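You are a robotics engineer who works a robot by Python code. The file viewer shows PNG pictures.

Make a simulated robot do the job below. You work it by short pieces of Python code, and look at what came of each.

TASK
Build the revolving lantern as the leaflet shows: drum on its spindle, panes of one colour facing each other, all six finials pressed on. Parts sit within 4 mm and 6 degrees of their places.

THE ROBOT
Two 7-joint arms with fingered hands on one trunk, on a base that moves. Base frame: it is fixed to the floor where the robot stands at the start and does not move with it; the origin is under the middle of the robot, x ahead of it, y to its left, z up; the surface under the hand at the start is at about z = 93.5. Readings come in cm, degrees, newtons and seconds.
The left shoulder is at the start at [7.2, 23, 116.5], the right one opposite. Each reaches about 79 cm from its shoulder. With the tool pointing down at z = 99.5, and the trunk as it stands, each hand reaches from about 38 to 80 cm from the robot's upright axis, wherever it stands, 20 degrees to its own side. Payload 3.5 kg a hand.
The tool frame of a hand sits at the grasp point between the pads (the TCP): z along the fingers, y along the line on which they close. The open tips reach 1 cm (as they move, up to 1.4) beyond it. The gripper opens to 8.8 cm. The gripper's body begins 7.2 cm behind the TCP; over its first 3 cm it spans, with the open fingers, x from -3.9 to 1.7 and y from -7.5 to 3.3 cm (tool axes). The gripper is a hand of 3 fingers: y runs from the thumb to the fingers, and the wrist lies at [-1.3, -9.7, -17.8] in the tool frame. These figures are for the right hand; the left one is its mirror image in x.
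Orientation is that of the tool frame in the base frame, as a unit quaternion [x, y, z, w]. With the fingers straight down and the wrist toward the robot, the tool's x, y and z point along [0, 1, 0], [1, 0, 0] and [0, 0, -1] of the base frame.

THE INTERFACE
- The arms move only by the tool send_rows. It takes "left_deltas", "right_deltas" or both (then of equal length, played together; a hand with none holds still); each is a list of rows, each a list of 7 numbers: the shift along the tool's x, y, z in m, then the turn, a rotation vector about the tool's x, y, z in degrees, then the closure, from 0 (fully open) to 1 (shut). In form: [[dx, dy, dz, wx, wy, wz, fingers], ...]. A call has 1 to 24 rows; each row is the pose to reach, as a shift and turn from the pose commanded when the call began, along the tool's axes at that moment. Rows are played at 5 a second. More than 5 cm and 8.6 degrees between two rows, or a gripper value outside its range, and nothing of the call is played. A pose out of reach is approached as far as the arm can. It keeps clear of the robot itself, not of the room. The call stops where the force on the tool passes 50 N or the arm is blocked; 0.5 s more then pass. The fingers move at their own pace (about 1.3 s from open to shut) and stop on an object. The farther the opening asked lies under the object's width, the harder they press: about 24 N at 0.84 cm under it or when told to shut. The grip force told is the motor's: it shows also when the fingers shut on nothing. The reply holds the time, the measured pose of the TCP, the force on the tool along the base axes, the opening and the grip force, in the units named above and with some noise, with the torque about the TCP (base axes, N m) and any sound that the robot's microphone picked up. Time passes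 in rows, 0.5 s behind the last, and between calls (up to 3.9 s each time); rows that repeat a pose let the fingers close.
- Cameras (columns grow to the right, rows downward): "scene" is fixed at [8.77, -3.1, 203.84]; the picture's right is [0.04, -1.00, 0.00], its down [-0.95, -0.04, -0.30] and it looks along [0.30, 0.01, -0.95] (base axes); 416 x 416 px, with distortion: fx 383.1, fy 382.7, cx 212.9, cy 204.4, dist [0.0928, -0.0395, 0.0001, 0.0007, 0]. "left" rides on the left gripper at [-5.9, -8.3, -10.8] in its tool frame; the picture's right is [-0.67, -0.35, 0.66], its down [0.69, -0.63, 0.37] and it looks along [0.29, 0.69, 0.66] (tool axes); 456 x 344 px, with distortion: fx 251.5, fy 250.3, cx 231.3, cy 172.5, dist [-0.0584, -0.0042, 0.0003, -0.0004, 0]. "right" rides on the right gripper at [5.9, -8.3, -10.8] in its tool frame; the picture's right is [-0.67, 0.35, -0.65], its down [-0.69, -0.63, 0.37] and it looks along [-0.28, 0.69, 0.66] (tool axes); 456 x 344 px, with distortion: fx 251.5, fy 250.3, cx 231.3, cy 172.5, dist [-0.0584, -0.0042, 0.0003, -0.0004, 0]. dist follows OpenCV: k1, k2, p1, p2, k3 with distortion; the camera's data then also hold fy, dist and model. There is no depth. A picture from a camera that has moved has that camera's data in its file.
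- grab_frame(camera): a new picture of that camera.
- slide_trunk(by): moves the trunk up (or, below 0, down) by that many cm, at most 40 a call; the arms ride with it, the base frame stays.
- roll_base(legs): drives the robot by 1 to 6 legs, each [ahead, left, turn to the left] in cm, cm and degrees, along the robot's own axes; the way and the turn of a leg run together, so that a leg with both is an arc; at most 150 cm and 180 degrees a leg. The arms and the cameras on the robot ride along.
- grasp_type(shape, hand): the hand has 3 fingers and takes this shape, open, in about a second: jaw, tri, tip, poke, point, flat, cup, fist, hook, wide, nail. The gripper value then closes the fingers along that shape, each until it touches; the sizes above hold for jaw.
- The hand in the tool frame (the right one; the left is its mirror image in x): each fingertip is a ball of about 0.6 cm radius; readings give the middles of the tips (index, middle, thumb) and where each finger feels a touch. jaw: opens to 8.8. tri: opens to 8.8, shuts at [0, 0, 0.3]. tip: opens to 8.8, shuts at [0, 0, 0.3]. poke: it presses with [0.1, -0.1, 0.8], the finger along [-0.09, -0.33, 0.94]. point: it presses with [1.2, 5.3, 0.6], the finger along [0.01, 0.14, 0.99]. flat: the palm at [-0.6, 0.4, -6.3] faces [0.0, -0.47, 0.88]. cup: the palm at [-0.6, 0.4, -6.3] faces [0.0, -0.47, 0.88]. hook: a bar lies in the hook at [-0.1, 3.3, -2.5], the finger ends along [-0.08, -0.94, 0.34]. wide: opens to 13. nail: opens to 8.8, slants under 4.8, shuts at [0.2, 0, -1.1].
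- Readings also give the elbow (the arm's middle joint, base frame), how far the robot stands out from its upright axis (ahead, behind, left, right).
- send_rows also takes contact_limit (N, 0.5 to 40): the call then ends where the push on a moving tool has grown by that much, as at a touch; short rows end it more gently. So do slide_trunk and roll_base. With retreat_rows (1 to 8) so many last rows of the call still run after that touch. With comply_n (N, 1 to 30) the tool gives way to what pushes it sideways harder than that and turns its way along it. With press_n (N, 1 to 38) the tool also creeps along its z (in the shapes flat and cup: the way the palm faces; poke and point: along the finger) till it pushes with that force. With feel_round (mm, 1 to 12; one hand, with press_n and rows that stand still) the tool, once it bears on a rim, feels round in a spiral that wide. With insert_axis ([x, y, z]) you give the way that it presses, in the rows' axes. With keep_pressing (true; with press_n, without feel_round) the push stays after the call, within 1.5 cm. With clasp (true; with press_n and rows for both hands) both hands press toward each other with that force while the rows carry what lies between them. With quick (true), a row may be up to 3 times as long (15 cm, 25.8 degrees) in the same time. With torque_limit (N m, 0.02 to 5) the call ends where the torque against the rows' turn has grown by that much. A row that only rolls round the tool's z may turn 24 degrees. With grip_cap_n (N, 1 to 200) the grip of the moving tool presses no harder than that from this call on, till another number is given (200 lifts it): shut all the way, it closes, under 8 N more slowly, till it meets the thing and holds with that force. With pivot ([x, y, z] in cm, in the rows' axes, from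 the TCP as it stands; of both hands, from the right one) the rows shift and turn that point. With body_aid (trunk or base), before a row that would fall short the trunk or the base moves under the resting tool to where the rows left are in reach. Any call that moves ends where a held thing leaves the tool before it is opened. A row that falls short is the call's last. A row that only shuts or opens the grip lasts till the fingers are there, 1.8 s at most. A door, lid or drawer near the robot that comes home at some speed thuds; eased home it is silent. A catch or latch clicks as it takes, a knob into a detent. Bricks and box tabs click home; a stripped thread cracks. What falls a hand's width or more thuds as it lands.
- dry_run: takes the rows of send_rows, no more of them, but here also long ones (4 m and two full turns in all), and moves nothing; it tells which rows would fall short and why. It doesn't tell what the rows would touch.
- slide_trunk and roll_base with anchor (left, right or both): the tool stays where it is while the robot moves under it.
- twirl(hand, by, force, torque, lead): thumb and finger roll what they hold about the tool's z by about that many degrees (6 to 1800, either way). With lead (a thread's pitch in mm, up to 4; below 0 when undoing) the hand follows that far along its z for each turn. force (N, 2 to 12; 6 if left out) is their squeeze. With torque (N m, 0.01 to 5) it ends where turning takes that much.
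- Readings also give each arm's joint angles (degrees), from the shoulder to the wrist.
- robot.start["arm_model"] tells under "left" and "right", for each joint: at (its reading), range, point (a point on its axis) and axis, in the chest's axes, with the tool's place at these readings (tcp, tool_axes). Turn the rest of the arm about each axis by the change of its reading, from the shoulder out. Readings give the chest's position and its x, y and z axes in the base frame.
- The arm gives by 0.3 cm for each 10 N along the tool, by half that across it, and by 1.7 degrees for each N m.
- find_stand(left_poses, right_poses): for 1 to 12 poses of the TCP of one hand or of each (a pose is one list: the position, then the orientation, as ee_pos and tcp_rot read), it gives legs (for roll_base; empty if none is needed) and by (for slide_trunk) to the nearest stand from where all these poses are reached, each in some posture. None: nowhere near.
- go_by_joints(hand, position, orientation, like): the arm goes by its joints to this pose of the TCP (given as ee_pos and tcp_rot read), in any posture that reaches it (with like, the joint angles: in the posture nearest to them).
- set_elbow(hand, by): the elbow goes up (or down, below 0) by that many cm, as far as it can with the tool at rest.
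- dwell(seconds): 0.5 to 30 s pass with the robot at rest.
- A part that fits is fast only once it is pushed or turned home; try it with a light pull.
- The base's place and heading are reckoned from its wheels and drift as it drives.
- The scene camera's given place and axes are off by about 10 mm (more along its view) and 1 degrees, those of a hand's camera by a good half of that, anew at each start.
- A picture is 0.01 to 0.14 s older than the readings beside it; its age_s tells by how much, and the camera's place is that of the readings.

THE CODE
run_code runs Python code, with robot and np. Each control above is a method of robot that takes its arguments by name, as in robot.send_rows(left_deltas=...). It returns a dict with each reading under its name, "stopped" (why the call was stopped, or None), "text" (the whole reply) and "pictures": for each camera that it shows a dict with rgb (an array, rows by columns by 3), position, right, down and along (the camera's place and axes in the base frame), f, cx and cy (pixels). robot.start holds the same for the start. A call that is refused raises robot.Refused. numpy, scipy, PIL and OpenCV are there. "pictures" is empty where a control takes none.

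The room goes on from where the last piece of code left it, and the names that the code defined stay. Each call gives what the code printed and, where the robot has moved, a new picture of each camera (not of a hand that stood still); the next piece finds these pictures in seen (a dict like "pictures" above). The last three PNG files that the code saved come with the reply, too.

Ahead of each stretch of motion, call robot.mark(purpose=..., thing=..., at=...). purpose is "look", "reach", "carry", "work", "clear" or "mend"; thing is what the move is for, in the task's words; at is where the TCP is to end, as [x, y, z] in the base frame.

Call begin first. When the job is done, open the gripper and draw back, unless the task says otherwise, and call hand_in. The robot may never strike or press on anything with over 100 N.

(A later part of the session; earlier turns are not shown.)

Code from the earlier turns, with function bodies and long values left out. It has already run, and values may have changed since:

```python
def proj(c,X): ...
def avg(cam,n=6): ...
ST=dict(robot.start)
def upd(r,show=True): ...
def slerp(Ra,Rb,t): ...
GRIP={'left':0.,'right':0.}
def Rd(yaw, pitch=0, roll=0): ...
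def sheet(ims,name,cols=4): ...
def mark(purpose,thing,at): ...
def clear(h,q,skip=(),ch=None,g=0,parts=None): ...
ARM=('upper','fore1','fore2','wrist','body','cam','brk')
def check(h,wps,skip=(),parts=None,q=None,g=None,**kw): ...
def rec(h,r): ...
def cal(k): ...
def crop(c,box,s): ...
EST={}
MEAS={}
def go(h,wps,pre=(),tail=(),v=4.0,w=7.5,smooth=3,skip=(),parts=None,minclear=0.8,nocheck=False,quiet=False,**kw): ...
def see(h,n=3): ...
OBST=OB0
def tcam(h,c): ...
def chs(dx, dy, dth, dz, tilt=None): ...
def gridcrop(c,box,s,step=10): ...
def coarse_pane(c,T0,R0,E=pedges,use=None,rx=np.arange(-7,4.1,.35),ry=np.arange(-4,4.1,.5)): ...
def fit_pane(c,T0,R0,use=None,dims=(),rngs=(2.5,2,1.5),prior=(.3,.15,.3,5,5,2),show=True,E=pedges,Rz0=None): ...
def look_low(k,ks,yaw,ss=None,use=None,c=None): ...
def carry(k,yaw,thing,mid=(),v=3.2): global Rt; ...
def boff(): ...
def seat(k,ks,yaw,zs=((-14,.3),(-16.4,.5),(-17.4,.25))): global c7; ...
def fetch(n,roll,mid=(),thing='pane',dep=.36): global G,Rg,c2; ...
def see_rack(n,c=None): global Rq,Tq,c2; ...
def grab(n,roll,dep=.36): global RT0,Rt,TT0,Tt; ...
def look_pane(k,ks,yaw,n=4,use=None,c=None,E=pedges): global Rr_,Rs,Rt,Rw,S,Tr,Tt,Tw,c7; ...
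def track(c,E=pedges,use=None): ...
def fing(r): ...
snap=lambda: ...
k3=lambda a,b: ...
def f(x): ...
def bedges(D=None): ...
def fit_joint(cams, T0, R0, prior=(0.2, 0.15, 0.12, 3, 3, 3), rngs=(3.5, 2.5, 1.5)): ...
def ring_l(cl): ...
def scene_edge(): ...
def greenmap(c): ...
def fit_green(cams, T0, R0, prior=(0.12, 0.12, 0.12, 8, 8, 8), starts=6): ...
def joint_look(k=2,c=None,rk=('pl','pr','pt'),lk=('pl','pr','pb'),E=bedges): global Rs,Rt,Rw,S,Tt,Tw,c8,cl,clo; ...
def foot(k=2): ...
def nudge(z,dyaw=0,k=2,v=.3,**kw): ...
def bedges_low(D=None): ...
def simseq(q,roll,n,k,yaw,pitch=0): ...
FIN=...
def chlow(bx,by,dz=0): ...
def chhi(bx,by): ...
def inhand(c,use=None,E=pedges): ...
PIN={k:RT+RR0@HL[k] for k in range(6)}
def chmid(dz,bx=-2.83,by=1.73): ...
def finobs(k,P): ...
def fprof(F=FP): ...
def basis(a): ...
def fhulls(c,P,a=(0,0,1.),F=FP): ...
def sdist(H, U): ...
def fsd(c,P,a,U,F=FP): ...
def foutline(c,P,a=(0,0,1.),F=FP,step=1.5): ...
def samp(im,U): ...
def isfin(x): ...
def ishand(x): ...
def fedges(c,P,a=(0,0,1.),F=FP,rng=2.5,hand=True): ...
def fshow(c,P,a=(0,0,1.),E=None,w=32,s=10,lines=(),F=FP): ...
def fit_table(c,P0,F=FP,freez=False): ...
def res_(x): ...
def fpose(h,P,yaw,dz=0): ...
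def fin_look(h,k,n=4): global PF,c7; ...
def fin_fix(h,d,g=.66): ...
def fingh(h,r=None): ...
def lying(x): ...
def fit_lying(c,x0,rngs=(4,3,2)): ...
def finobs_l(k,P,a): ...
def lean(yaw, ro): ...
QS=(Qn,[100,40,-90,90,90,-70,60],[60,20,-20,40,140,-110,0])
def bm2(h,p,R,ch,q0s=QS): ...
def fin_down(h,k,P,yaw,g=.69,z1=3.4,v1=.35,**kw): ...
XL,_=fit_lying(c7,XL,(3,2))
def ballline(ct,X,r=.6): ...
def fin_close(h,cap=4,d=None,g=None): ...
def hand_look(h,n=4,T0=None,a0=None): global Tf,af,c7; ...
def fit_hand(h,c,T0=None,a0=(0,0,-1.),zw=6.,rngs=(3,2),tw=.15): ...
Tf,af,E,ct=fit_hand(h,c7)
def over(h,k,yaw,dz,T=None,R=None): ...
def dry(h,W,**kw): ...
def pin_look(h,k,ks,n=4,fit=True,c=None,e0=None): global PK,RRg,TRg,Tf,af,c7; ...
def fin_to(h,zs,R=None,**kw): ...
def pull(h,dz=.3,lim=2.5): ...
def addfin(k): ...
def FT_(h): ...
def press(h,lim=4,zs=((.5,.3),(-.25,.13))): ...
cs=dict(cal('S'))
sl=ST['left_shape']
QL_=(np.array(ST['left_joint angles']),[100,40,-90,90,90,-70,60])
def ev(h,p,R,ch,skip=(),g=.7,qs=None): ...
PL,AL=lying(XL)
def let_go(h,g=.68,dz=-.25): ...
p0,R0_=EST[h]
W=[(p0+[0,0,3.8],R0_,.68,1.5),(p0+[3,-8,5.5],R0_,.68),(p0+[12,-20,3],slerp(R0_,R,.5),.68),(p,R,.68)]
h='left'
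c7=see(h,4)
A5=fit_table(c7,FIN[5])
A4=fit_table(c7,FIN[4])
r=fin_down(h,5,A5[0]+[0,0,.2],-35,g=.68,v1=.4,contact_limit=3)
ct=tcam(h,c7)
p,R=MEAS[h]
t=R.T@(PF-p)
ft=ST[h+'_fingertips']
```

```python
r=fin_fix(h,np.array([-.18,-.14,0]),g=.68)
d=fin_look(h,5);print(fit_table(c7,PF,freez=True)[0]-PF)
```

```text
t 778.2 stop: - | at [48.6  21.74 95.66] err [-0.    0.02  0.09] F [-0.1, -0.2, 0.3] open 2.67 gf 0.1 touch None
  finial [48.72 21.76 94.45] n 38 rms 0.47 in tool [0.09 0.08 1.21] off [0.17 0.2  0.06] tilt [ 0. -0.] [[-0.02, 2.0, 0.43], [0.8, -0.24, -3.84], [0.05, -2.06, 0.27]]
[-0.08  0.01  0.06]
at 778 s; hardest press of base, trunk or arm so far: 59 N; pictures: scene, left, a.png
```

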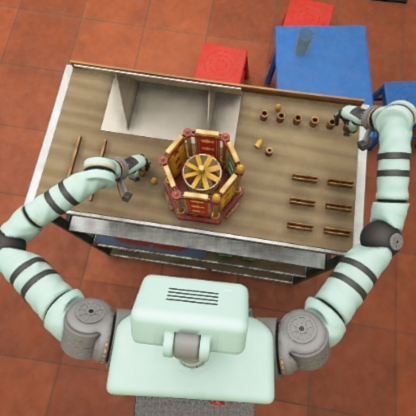

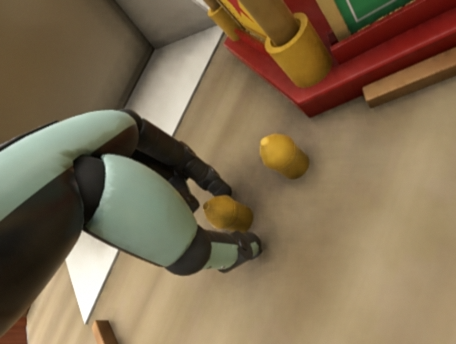

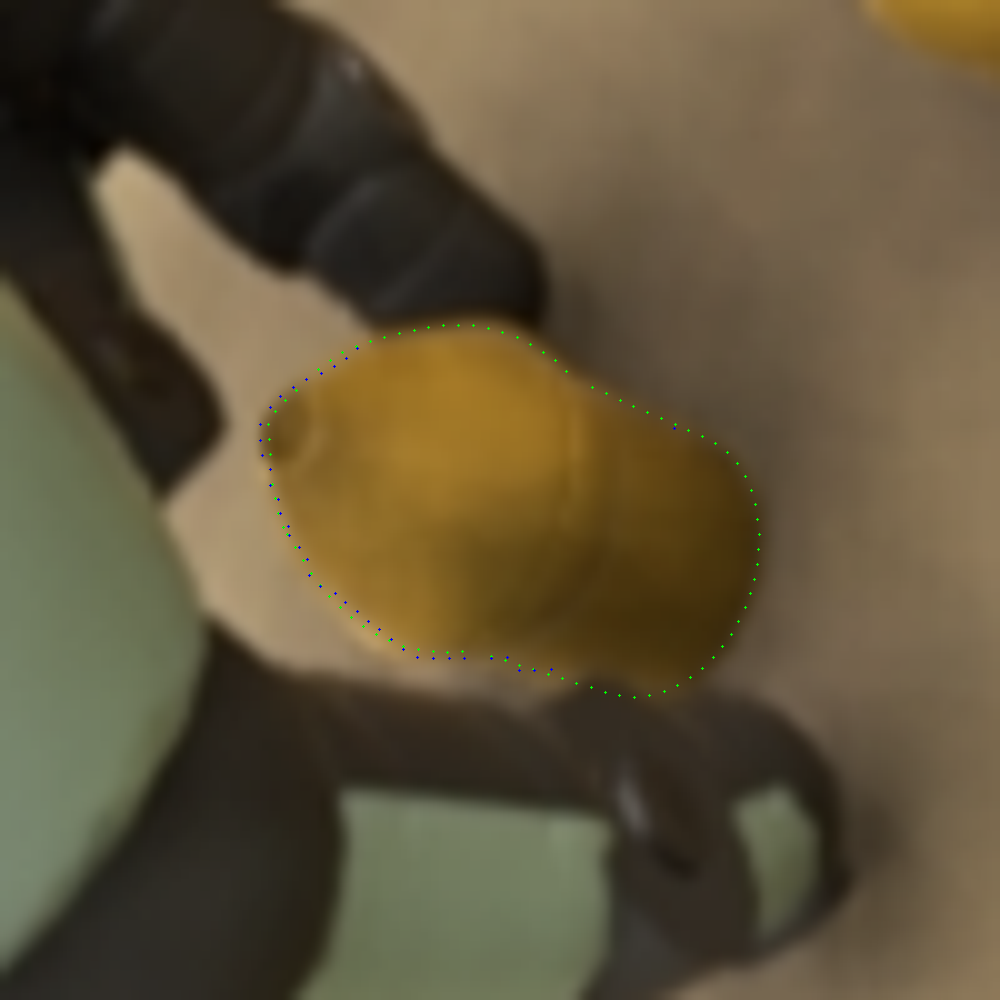

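```python
def ishand(x): return ((x.max(1)<72)&((x[:,0]-x[:,2])<27))|(x[:,1]>x[:,0]-4)&(x.max(1)<235)
def isfin(x): return (x[:,0]>45)&((x[:,0]-x[:,2])/x[:,0].clip(1)>.5)&(x[:,1]/x[:,0].clip(1)>.55)
for i in range(3):
    d=fin_look(h,5,n=6);X=fit_table(c7,PF,freez=True)[0];p,R=MEAS[h];print('   free',(R.T@(X-p)).round(2))
```

```text
finial [48.71 21.76 94.45] n 68 rms 0.40 in tool [0.08 0.07 1.21] off [0.16 0.19 0.06] tilt [ 0. -0.] [[-0.02, 2.0, 0.43], [0.8, -0.24, -3.84], [0.05, -2.06, 0.27]]
   free [0.04 0.01 1.14]
  finial [48.71 21.76 94.45] n 70 rms 0.41 in tool [0.08 0.06 1.21] off [0.16 0.18 0.06] tilt [ 0. -0.] [[-0.02, 2.0, 0.43], [0.8, -0.24, -3.84], [0.05, -2.06, 0.27]]
   free [0.04 0.01 1.14]
  finial [48.71 21.76 94.45] n 70 rms 0.40 in tool [0.08 0.07 1.21] off [0.16 0.19 0.06] tilt [ 0. -0.] [[-0.02, 2.0, 0.43], [0.8, -0.24, -3.84], [0.05, -2.06, 0.27]]
   free [0.04 0.01 1.14]
at 778 s; hardest press of base, trunk or arm so far: 59 N; pictures: a.png
```

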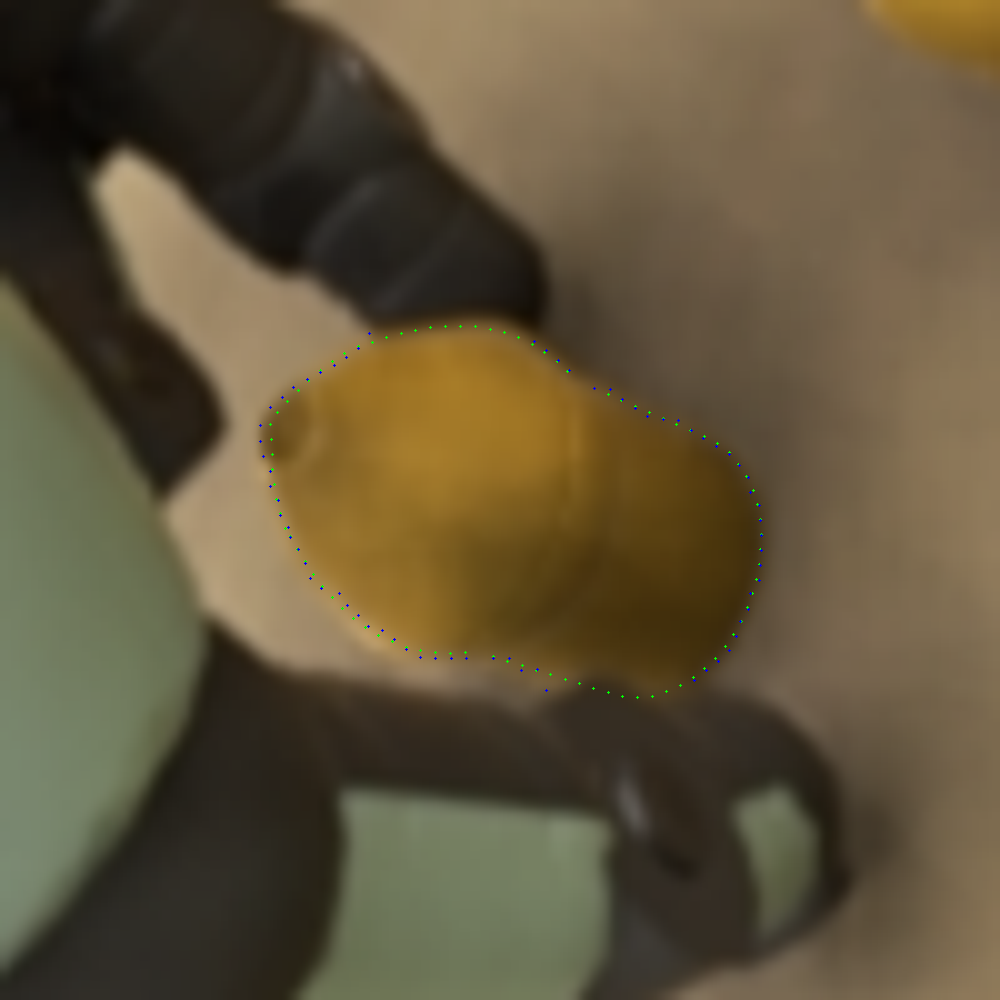

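```python
r=fin_close(h,4)
hand_look(h,T0=[0,-.1,1.1]);T0=Tf.copy()
ft=np.array(r[h+'_fingertips']);assert ft[0][1]-ft[2][1]>2.3
OBST.pop('f5')
p0,R0_=EST[h];mark('carry','finial',PIN[0]+[0,0,3.5])
r=go(h,[(p0+[0,0,.8],R0_,1.,.3),(p0+[0,0,4],R0_,1.,1.3)]);fingh(h,r);hand_look(h,T0=Tf)
p0,R0_=EST[h];p,R=over(h,0,-35.5,2.3)
W=[(p0+[0,-1,15],R,1.,3.5),(np.r_[48.5,13,120.],R,1.,3.),(p+[-1,2,2.5],R,1.,3.),(p,R,1.,.9)]
q,_,_=check(h,W);dry(h,W);print(clear(h,q,parts=ARM))
```

```text
779.5 open 1.18 gf 3.9 [[-0.1, 1.09, 0.3], [0.86, -0.35, -4.34], [0.01, -1.5, 0.36]] [[-0.1, 0.72, 0.28], None, [0.06, -1.06, 0.26]]
None [0.5, 0.1, 0.1] [48.62 21.75 95.66]
  in hand [ 0.01 -0.19  1.08] tilt [ 0.7 -0.4] mid [-0.05 -0.2   0.33] n 42 rms 0.48
plan 8 rows, clear (np.float64(2.7), 'fing2', 'f4') margin 31 dq 2
 t 781.4 stop: - | at [48.61 21.67 99.71] err [ 0.01 -0.06  0.11] F [-0.6, 0.9, -0.4] open 1.22 gf 3.9 touch [[-0.08, 0.74, 0.25], None, [0.01, -0.96, 0.23]]
   781.4 open 1.22 gf 3.9 [[-0.1, 1.09, 0.3], [0.77, -0.15, -4.54], [0.01, -1.5, 0.36]] [[-0.08, 0.74, 0.25], None, [0.01, -0.96, 0.23]]
  in hand [ 0.02 -0.18  1.09] tilt [ 0.3 -0.2] mid [-0.05 -0.2   0.33] n 47 rms 0.50
check left rows 18 ikerr 0.02 margin 31 dq 5 clear (np.float64(1.1), 'fing2', 'q0') q [107.  32. -55.  75. 106. -97.  61.] elbow [ 34.  27. 123.]
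every row is in reach
left fingertips at the last pose, as now bent (base frame): [[54.3, -3.8, 116.1], [53.7, -2.3, 121.0], [52.2, -2.2, 116.1]]
(np.float64(7.1), 'body', 'p0')
at 781 s; hardest press of base, trunk or arm so far: 59 N; pictures: scene, left, a.png
```

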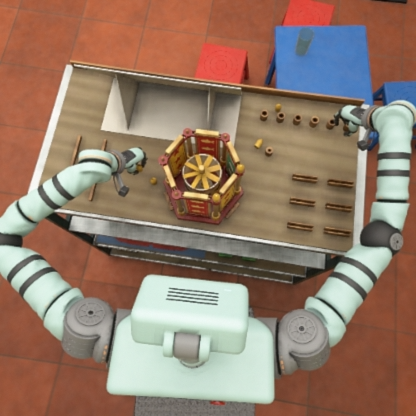

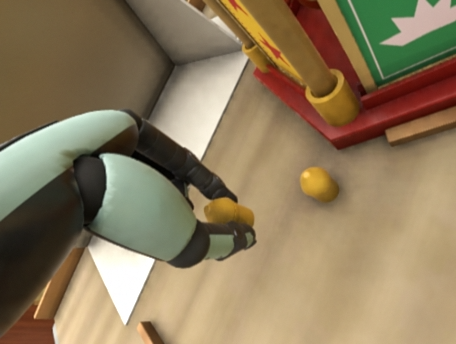

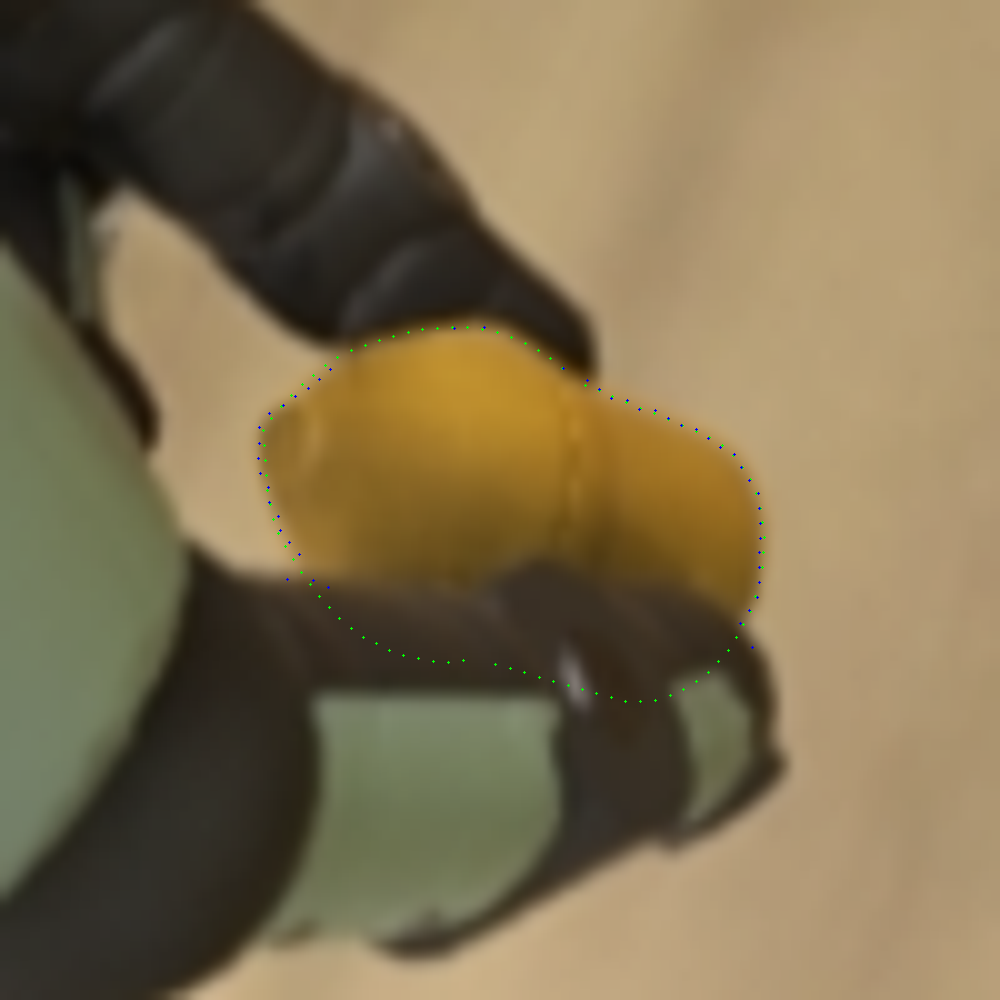

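```python
mark('carry','finial',p)
r=go(h,W);fingh(h,r)
c7=see(h,4);print({k:proj(c7,PIN[k])[0].round() for k in range(6)})
d=pin_look(h,0,[0],c=c7)
```

```text
plan 19 rows, clear (np.float64(1.1), 'fing2', 'q0') margin 33 dq 5
 t 785.6 stop: - | at [ 53.4   -3.3  116.29] err [ 0.12 -0.25 -0.1 ] F [0.4, 0.0, 0.3] open 1.13 gf 4.1 touch [[-0.07, 0.7, 0.26], None, [-0.08, -0.89, 0.3]]
   785.6 open 1.13 gf 4.1 [[-0.1, 1.09, 0.3], [0.83, -0.3, -4.64], [-0.04, -1.41, 0.27]] [[-0.07, 0.7, 0.26], None, [-0.08, -0.89, 0.3]]
{0: array([264., 233.]), 1: array([201., 377.]), 2: array([259., 497.]), 3: array([-19675., -35461.]), 4: array([-2029., -1096.]), 5: array([458., 198.])}
  in hand [-0.02 -0.17  1.04] tilt [0.8 0.2] mid [-0.07 -0.16  0.29] n 47 rms 0.29
  e [ 0.21  0.08 -0.2 ] score 155 | base-pin [-0.1  -0.38  2.45] axis lean [0.8 0.3]
at 786 s; hardest press of base, trunk or arm so far: 59 N; pictures: scene, left, a.png
```

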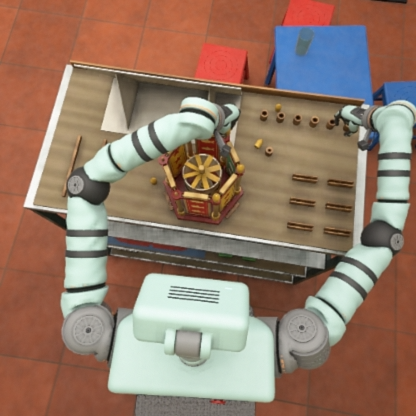

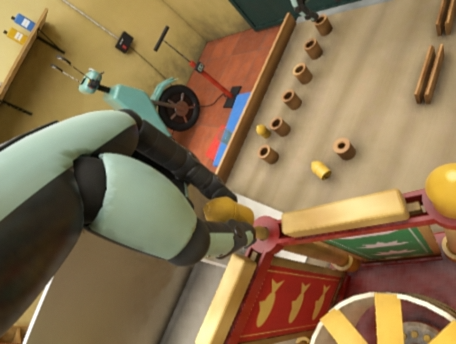

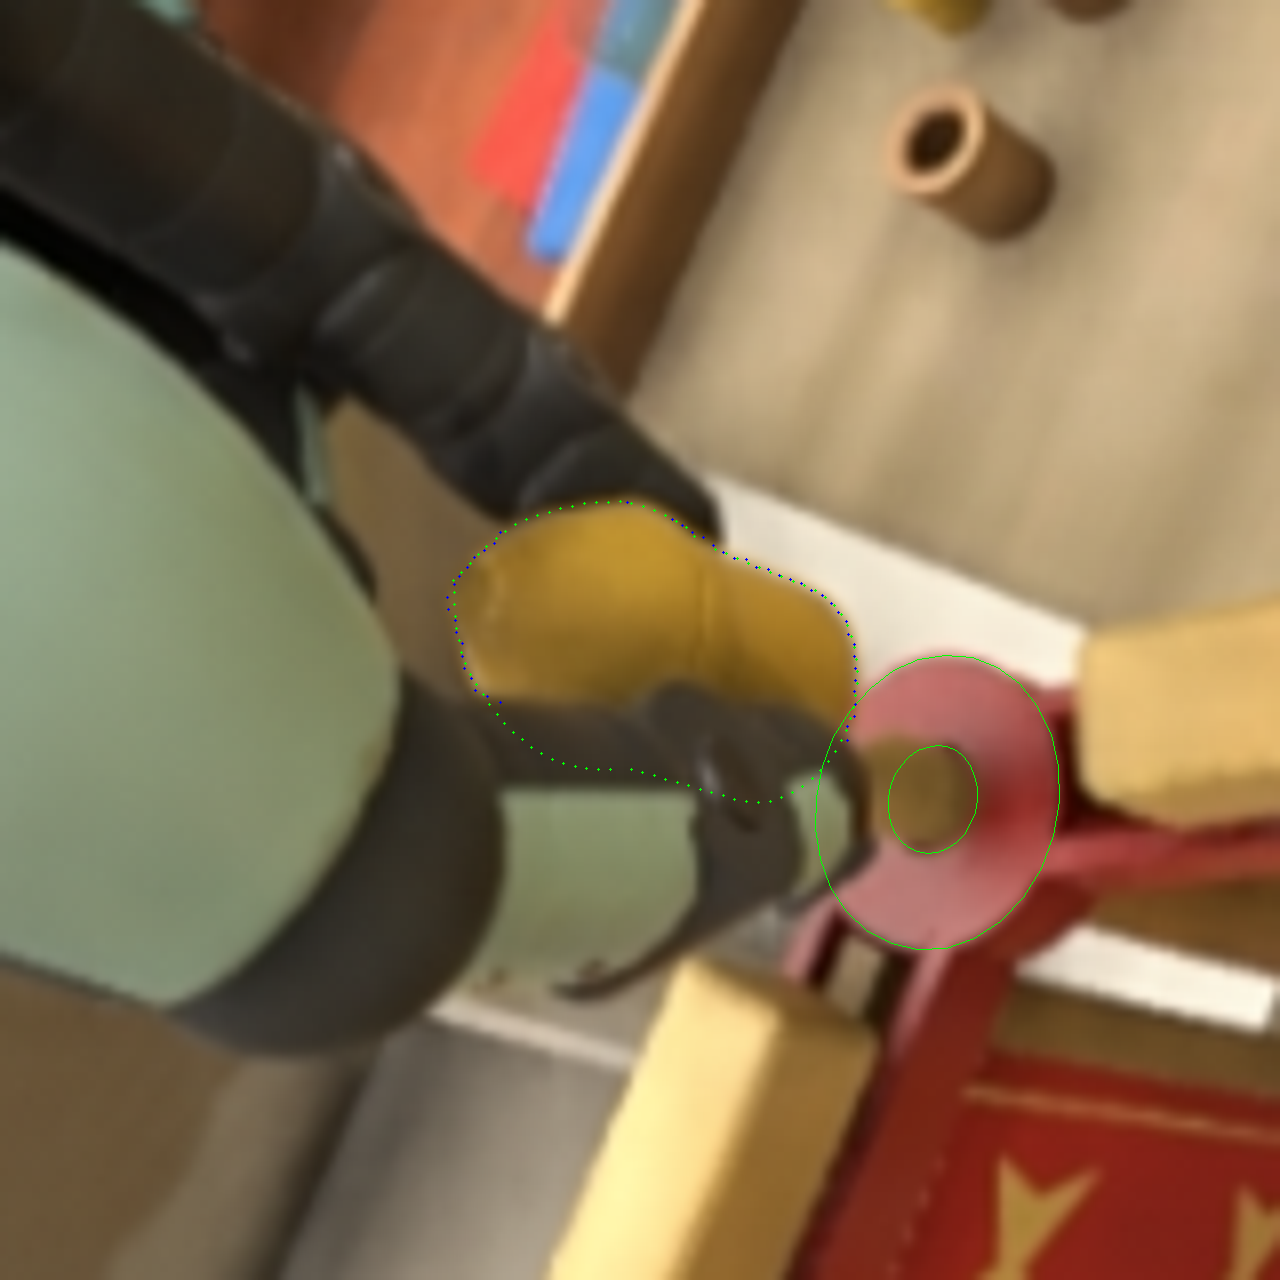

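```python
mark('carry','finial',PK+[0,0,2.7])
PK=PK+[-.04,0,.05]
r=fin_to(h,[(1.7,.3)],contact_limit=2.5,smooth=2);fingh(h,r)
d=pin_look(h,0,[0])
```

```text
t 787.4 stop: - | at [ 53.54  -2.69 115.53] err [ 0.09  0.23 -0.06] F [0.8, 0.1, 0.2] open 1.13 gf 4.1 touch [[-0.08, 0.76, 0.34], None, [-0.12, -0.89, 0.28]]
   787.4 open 1.13 gf 4.1 [[-0.1, 1.09, 0.3], [0.83, -0.3, -4.64], [-0.04, -1.41, 0.27]] [[-0.08, 0.76, 0.34], None, [-0.12, -0.89, 0.28]]
  in hand [-0.03 -0.17  1.03] tilt [0.9 0.2] mid [-0.07 -0.16  0.29] n 44 rms 0.31
  e [ 0.21  0.16 -0.19] score 157 | base-pin [0.03 0.16 1.69] axis lean [0.7 0.5]
at 787 s; hardest press of base, trunk or arm so far: 59 N; pictures: scene, left, a.png
```

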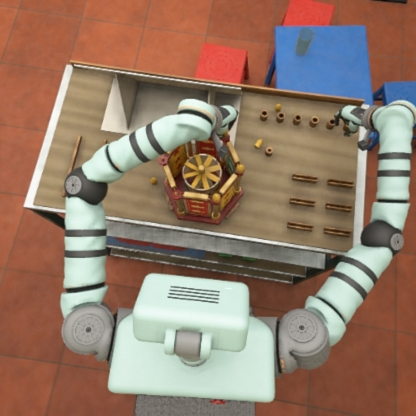

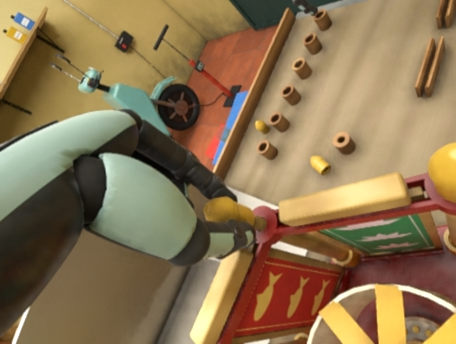

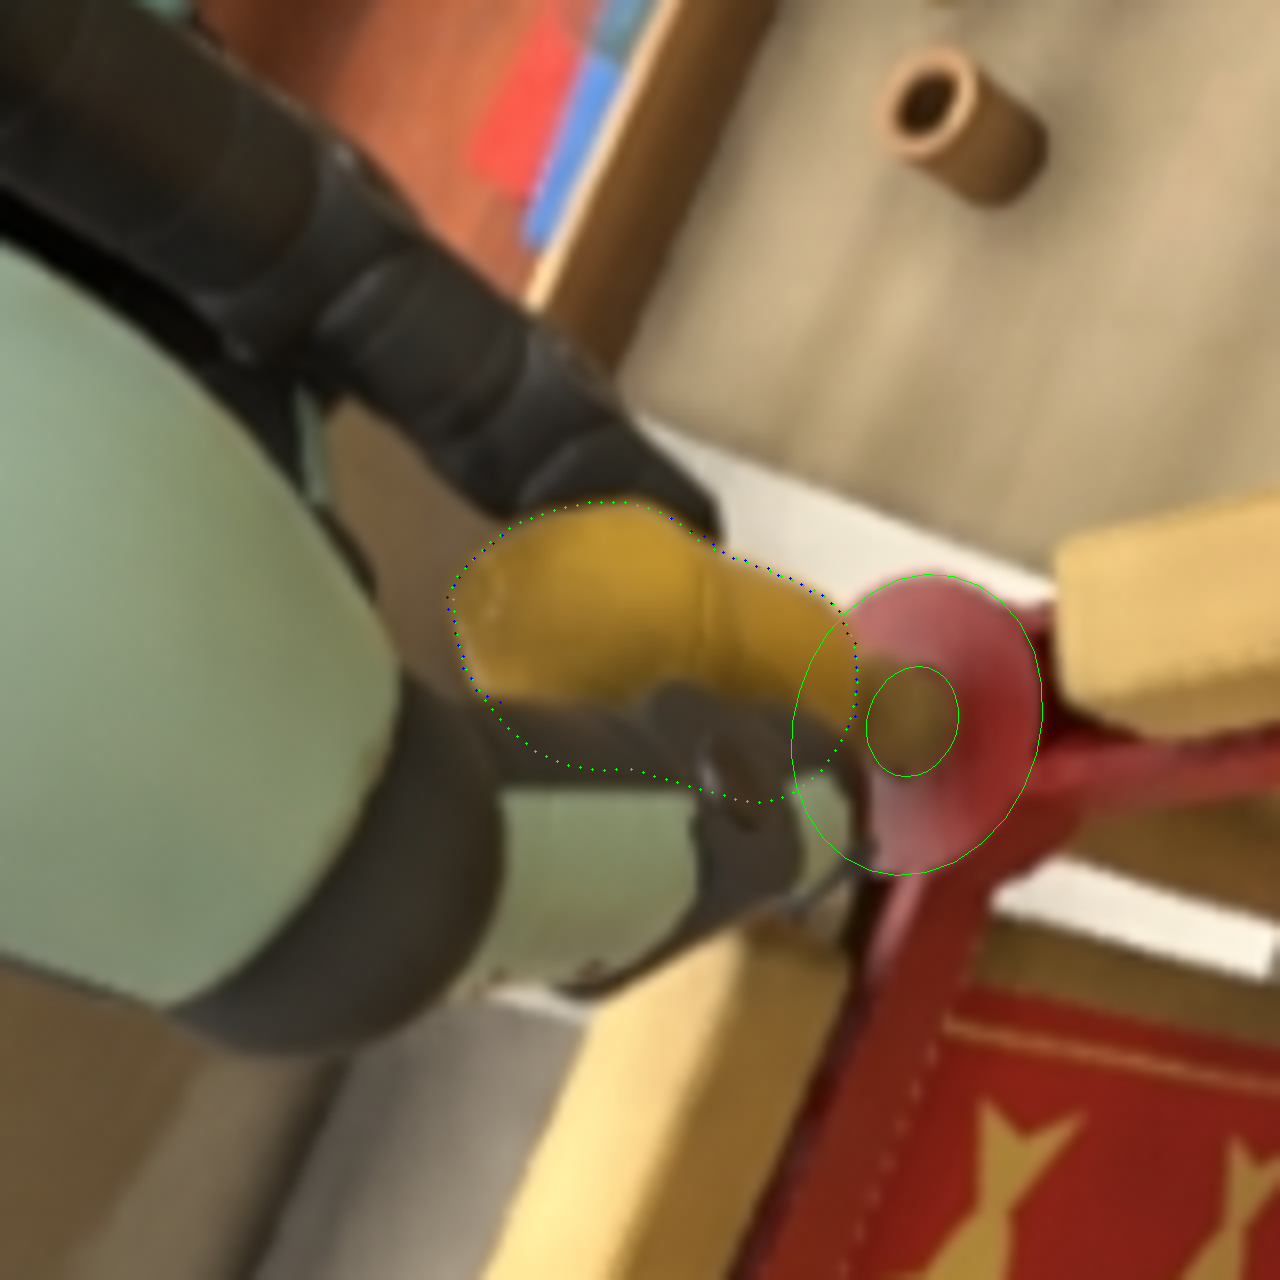

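```python
PK=PK+[-.05,.04,0]
r=press(h,zs=((1.45,.15),(.5,.3),(-.15,.13)))
d=pin_look(h,0,[0],fit=False)
```

```text
t 790.1 stop: - | at [ 53.4   -2.84 114.02] err [-0.06 -0.03  0.32] F [0.4, -0.5, 3.3] open 1.17 gf 4.0 touch [[-0.11, 0.65, 0.26], None, [-0.14, -0.94, 0.32]]
  | heard: snap
   790.1 open 1.17 gf 4.0 [[-0.1, 1.09, 0.3], [0.83, -0.3, -4.64], [-0.04, -1.41, 0.27]] [[-0.11, 0.65, 0.26], None, [-0.14, -0.94, 0.32]]
  mean [0.07, -0.24, 3.11]
  e [-0.24  0.05  0.09] score 84 | base-pin [ 0.34  0.12 -0.1 ] axis lean [0.7 0.5]
at 790 s; hardest press of base, trunk or arm so far: 59 N; pictures: scene, left, a.png
```

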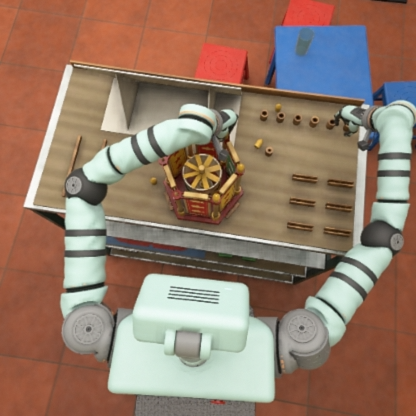

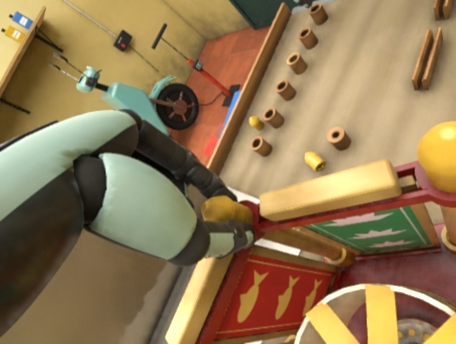

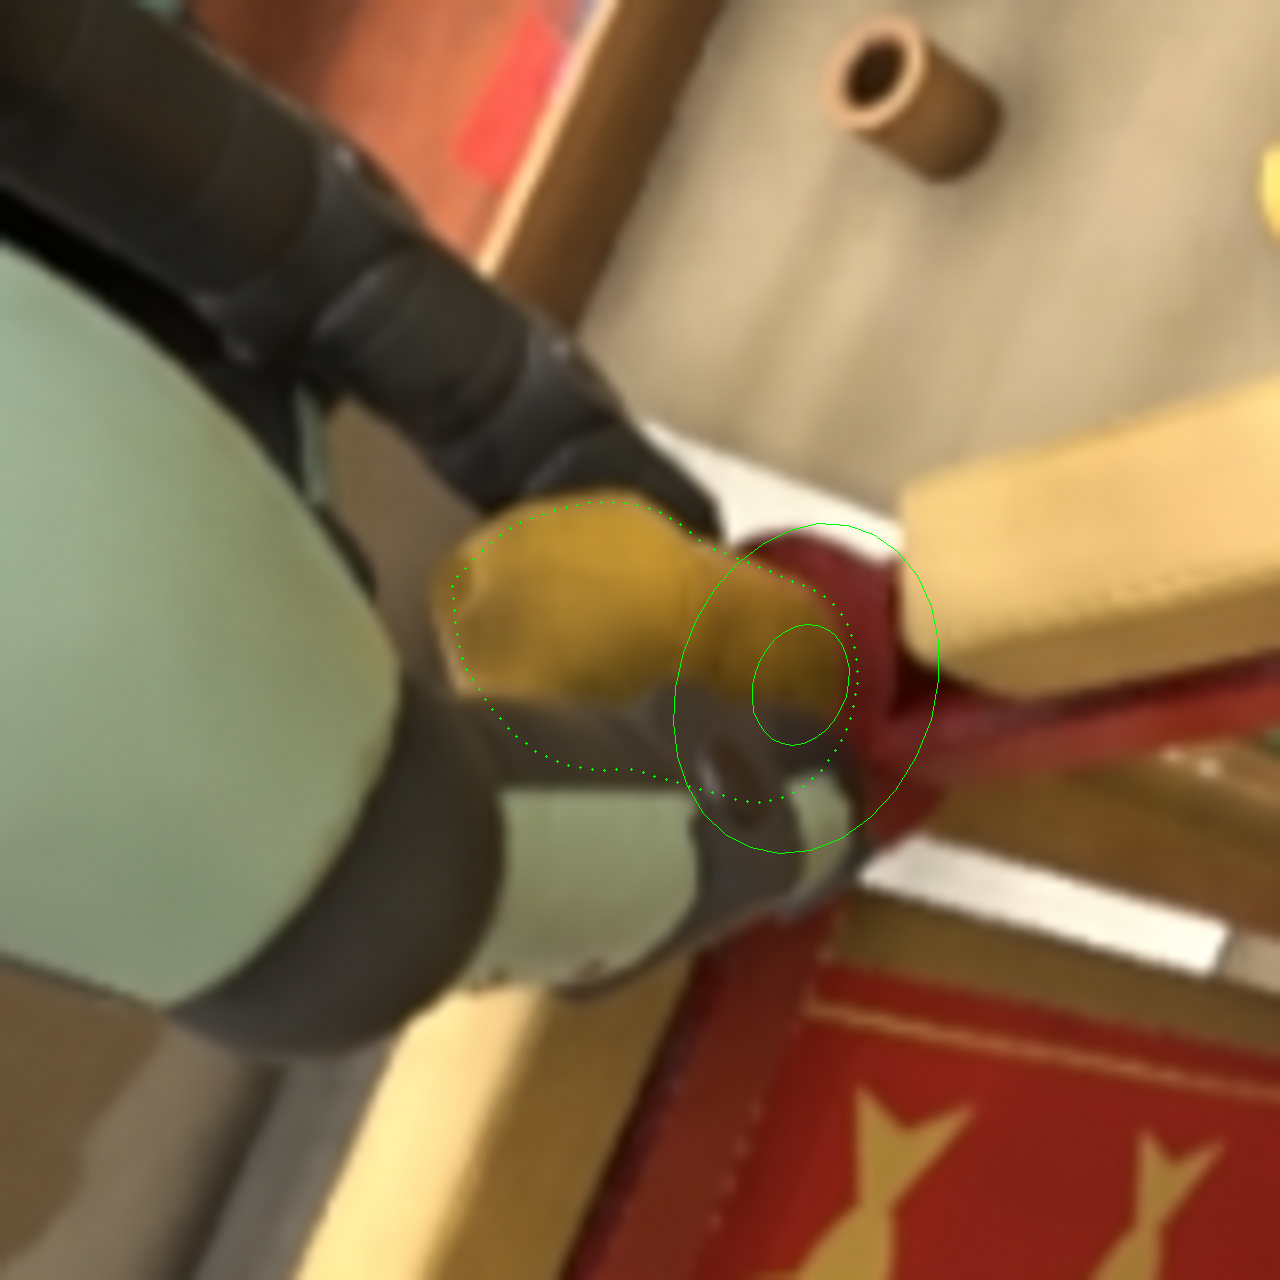

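```python
cA=c7
r=pull(h,.35)
c7=see(h,4);sheet([crop(cA,(180,160,300,280),8),crop(c7,(180,160,300,280),8)],'a.png',2)
```

```text
pull: rose [0.01 0.12 0.19] stop - F [-0.8, -0.1, 0.2] mean [-0.01, 0.68, 0.69] []
   791.1 open 1.16 gf 4.1 [[-0.1, 1.09, 0.3], [0.83, -0.3, -4.64], [-0.04, -1.41, 0.27]] [[-0.15, 0.74, 0.38], None, [-0.11, -0.94, 0.27]]
at 791 s; hardest press of base, trunk or arm so far: 59 N; pictures: scene, a.png
```

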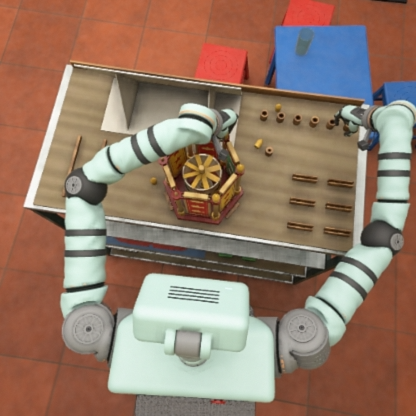

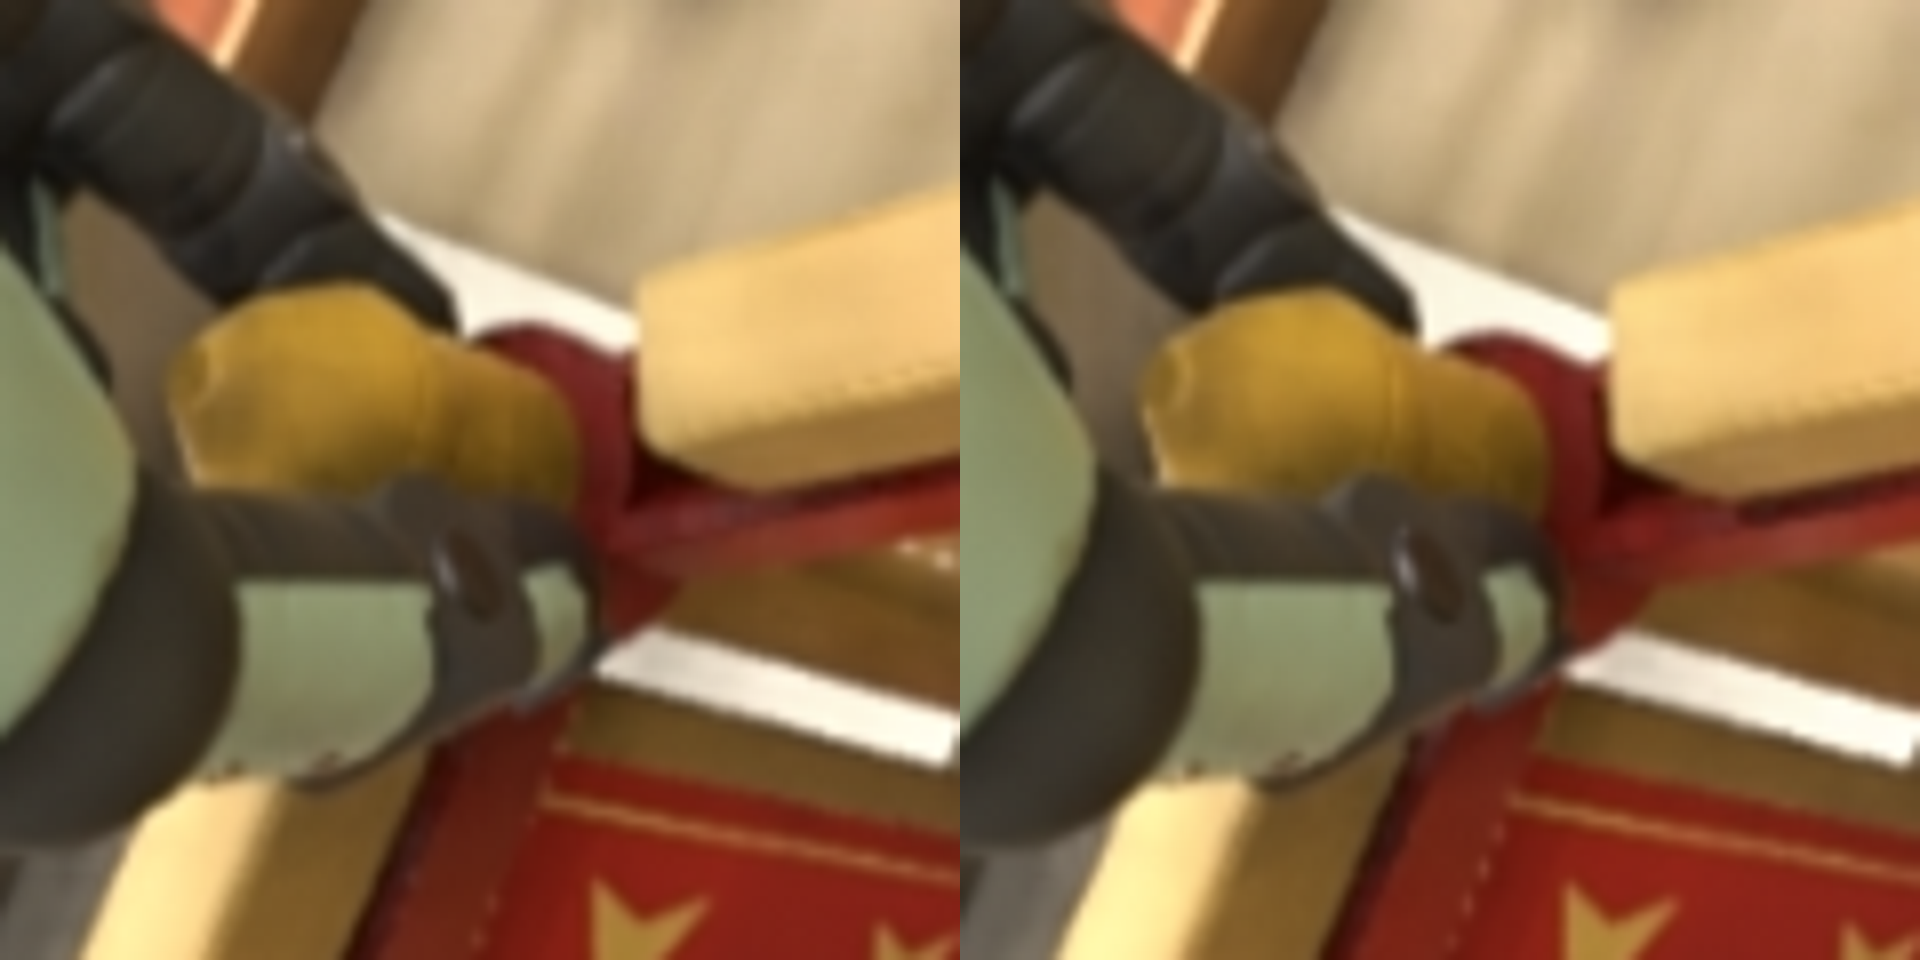

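```python
r=pull(h,.22)
c7=see(h,4);sheet([crop(cA,(180,160,300,280),8),crop(c7,(180,160,300,280),8)],'a.png',2)
```

```text
pull: rose [-0.11 -0.12  0.16] stop - F [-0.4, -0.5, -0.5] mean [-0.01, 0.03, -1.07] []
   792.1 open 1.12 gf 4.1 [[-0.1, 1.09, 0.3], [0.83, -0.3, -4.64], [-0.04, -1.41, 0.27]] [[-0.13, 0.67, 0.39], None, [-0.11, -1.0, 0.34]]
at 792 s; hardest press of base, trunk or arm so far: 59 N; pictures: scene, a.png
```

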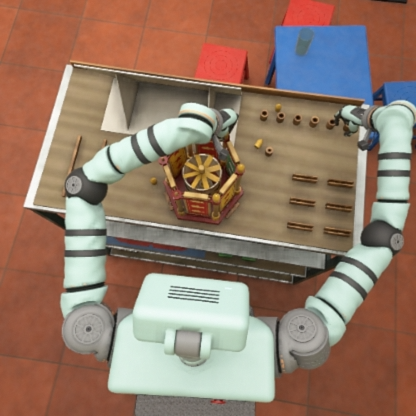

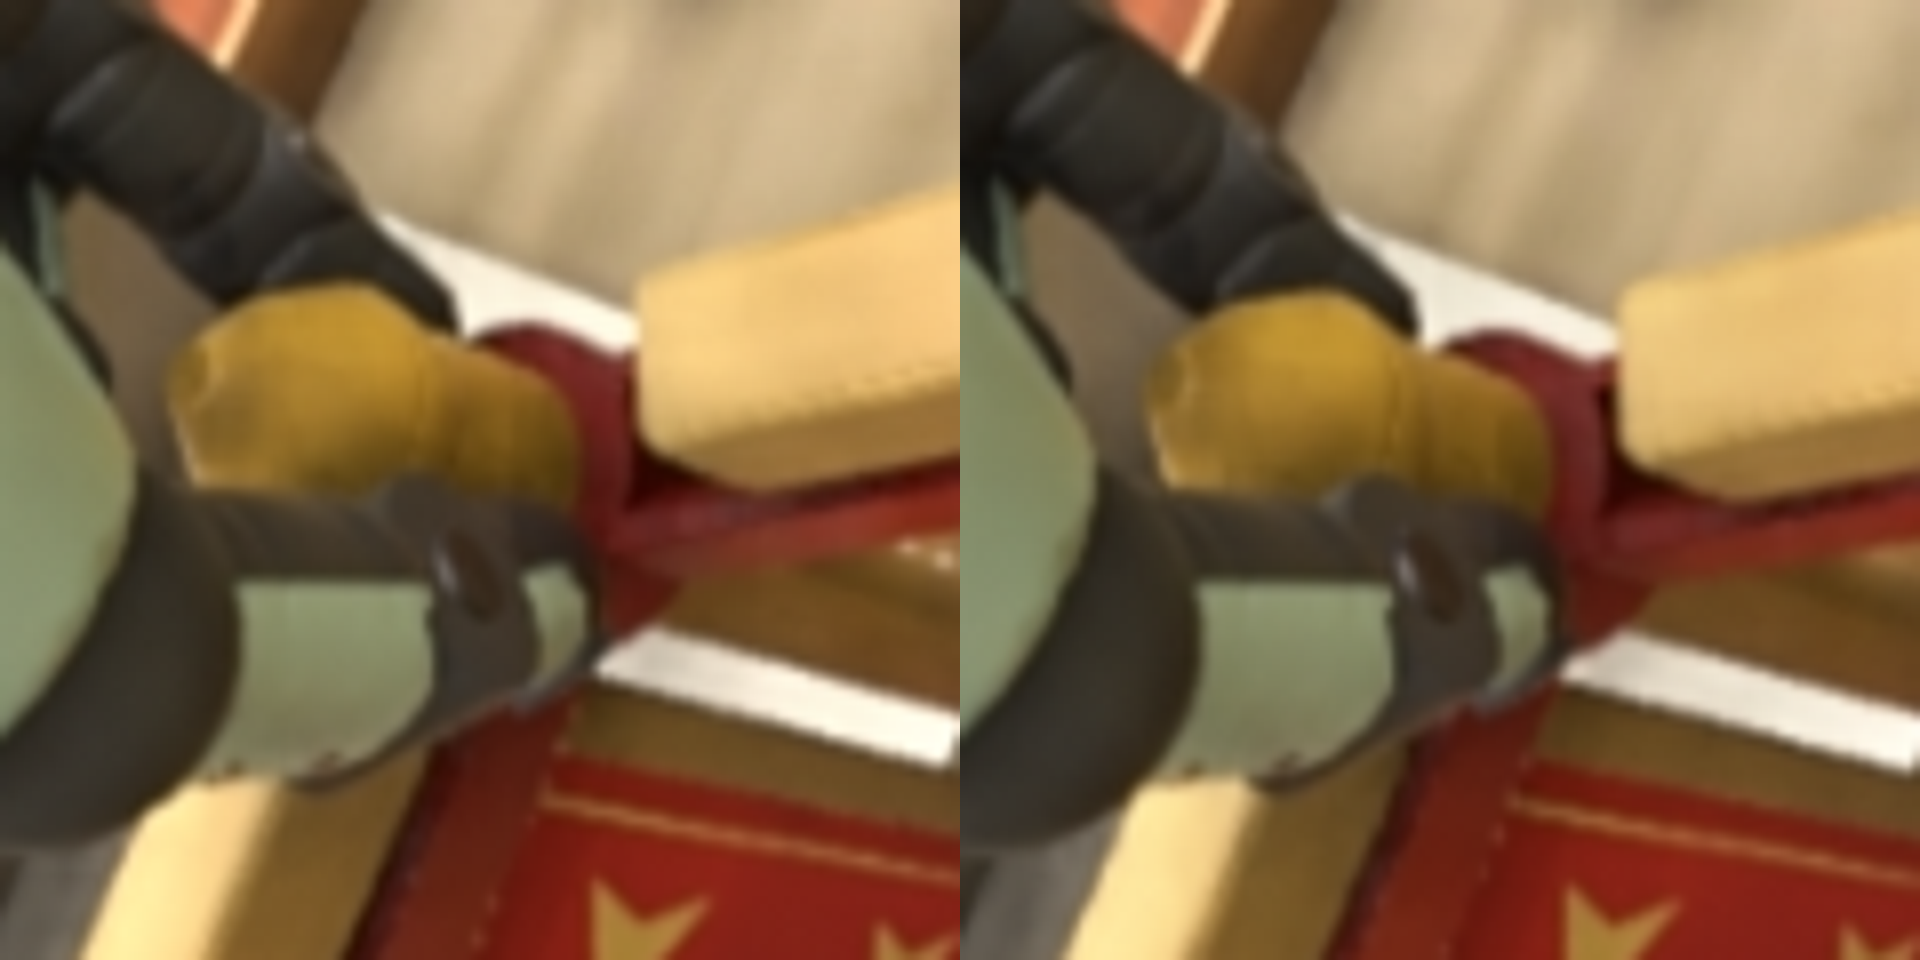

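```python
r=let_go(h,dz=-.3);ft=r[h+'_fingertips'];assert ft[0][1]-ft[2][1]>3.3
addfin(0)
p0,R0_=EST[h];p,R=fpose(h,FIN[4],-22,4.2)
W=[(p0+[0,0,4.],R0_,.68,1.5),(np.array([48.,13,120.]),slerp(R0_,R,.4),.68),(p+[0,3,15],R,.68),(p+[0,1.5,5],R,.68),(p,R,.68,2.)]
check(h,W,skip=('F0','q0'))
mark('reach','finial',p)
r=go(h,W,skip=('F0','q0','ring','p0','p5'),minclear=1.5)
c7=see(h,4);A4=fit_table(c7,FIN[4]);print(A4[0],A4[2],MEAS[h][0],EST[h][0]);fshow(c7,A4[0],E=A4[1],w=50).save('a.png')
```

```text
793.7 open 2.81 gf 0.0 [[0.01, 2.0, 0.26], [0.7, -0.33, -4.04], [0.01, -2.17, 0.27]] None
[]
check left rows 17 ikerr 0.02 margin 21 dq 7 clear (np.float64(1.2), 'thumb2', 'p0') q [ 73.  70. -53. 123.  90. -84.  74.] elbow [ 25.  48. 114.]
plan 17 rows, clear (np.float64(2.0), 'fing2', 'f4') margin 21 dq 7
 t 798.2 stop: - | at [46.62 18.16 99.91] err [0.2  0.13 0.11] F [-0.2, 1.2, -0.7] open 2.78 gf 0.1 touch None
[46.28 18.09 94.45] 0.4173183534611613 [46.62 18.16 99.91] [46.49 18.08 99.84]
at 798 s; hardest press of base, trunk or arm so far: 59 N; pictures: scene, left, a.png
```

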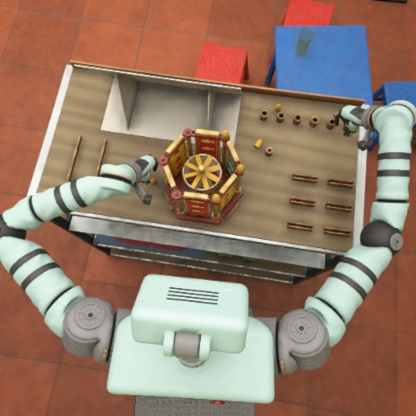

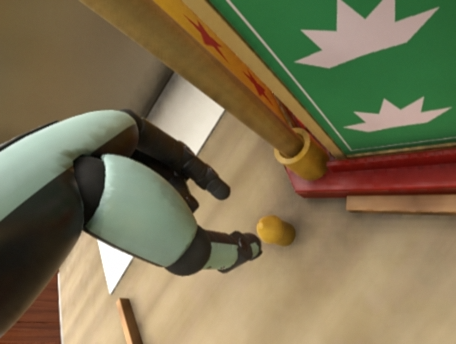

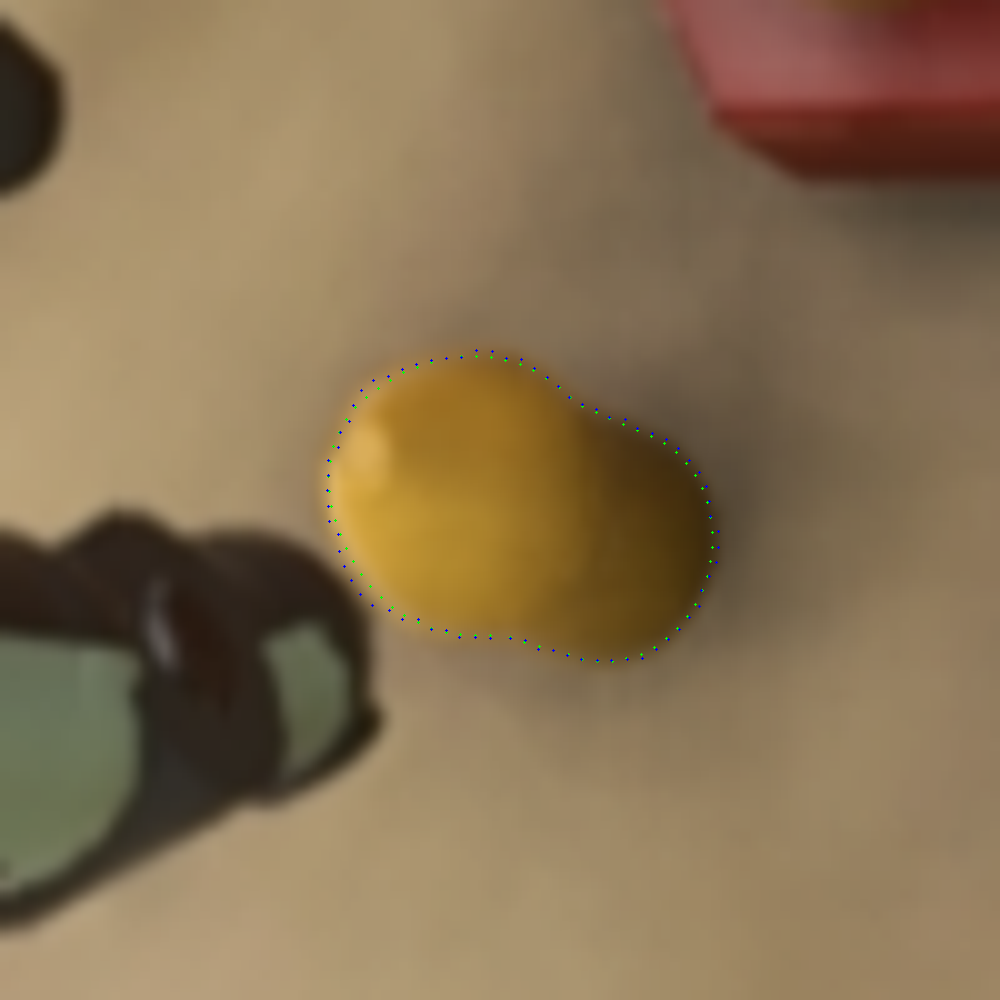

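```python
FIN[4]=A4[0]
r=fin_down(h,4,A4[0],-22,g=.68,v1=1.,contact_limit=3)
d=fin_look(h,4);X=fit_table(c7,PF,freez=True)[0];p,R=MEAS[h];print('   free',(R.T@(X-p)).round(2))
```

```text
plan 8 rows, clear (np.float64(2.5), 'fing2', 'base') margin 22 dq 2
 t 800.6 stop: - | at [46.29 18.14 95.54] err [-0.13  0.02 -0.06] F [-0.3, -1.0, -0.5] open 2.78 gf 0.1 touch None
  finial [46.1  18.   94.45] n 74 rms 0.34 in tool [-0.2  -0.12  1.09] off [-0.12 -0.   -0.06] tilt [-0. -0.] [[0.0, 2.11, 0.31], [0.7, -0.33, -4.04], [0.01, -2.17, 0.27]]
   free [-0.16 -0.06  1.17]
at 801 s; hardest press of base, trunk or arm so far: 59 N; pictures: scene, left, a.png
```

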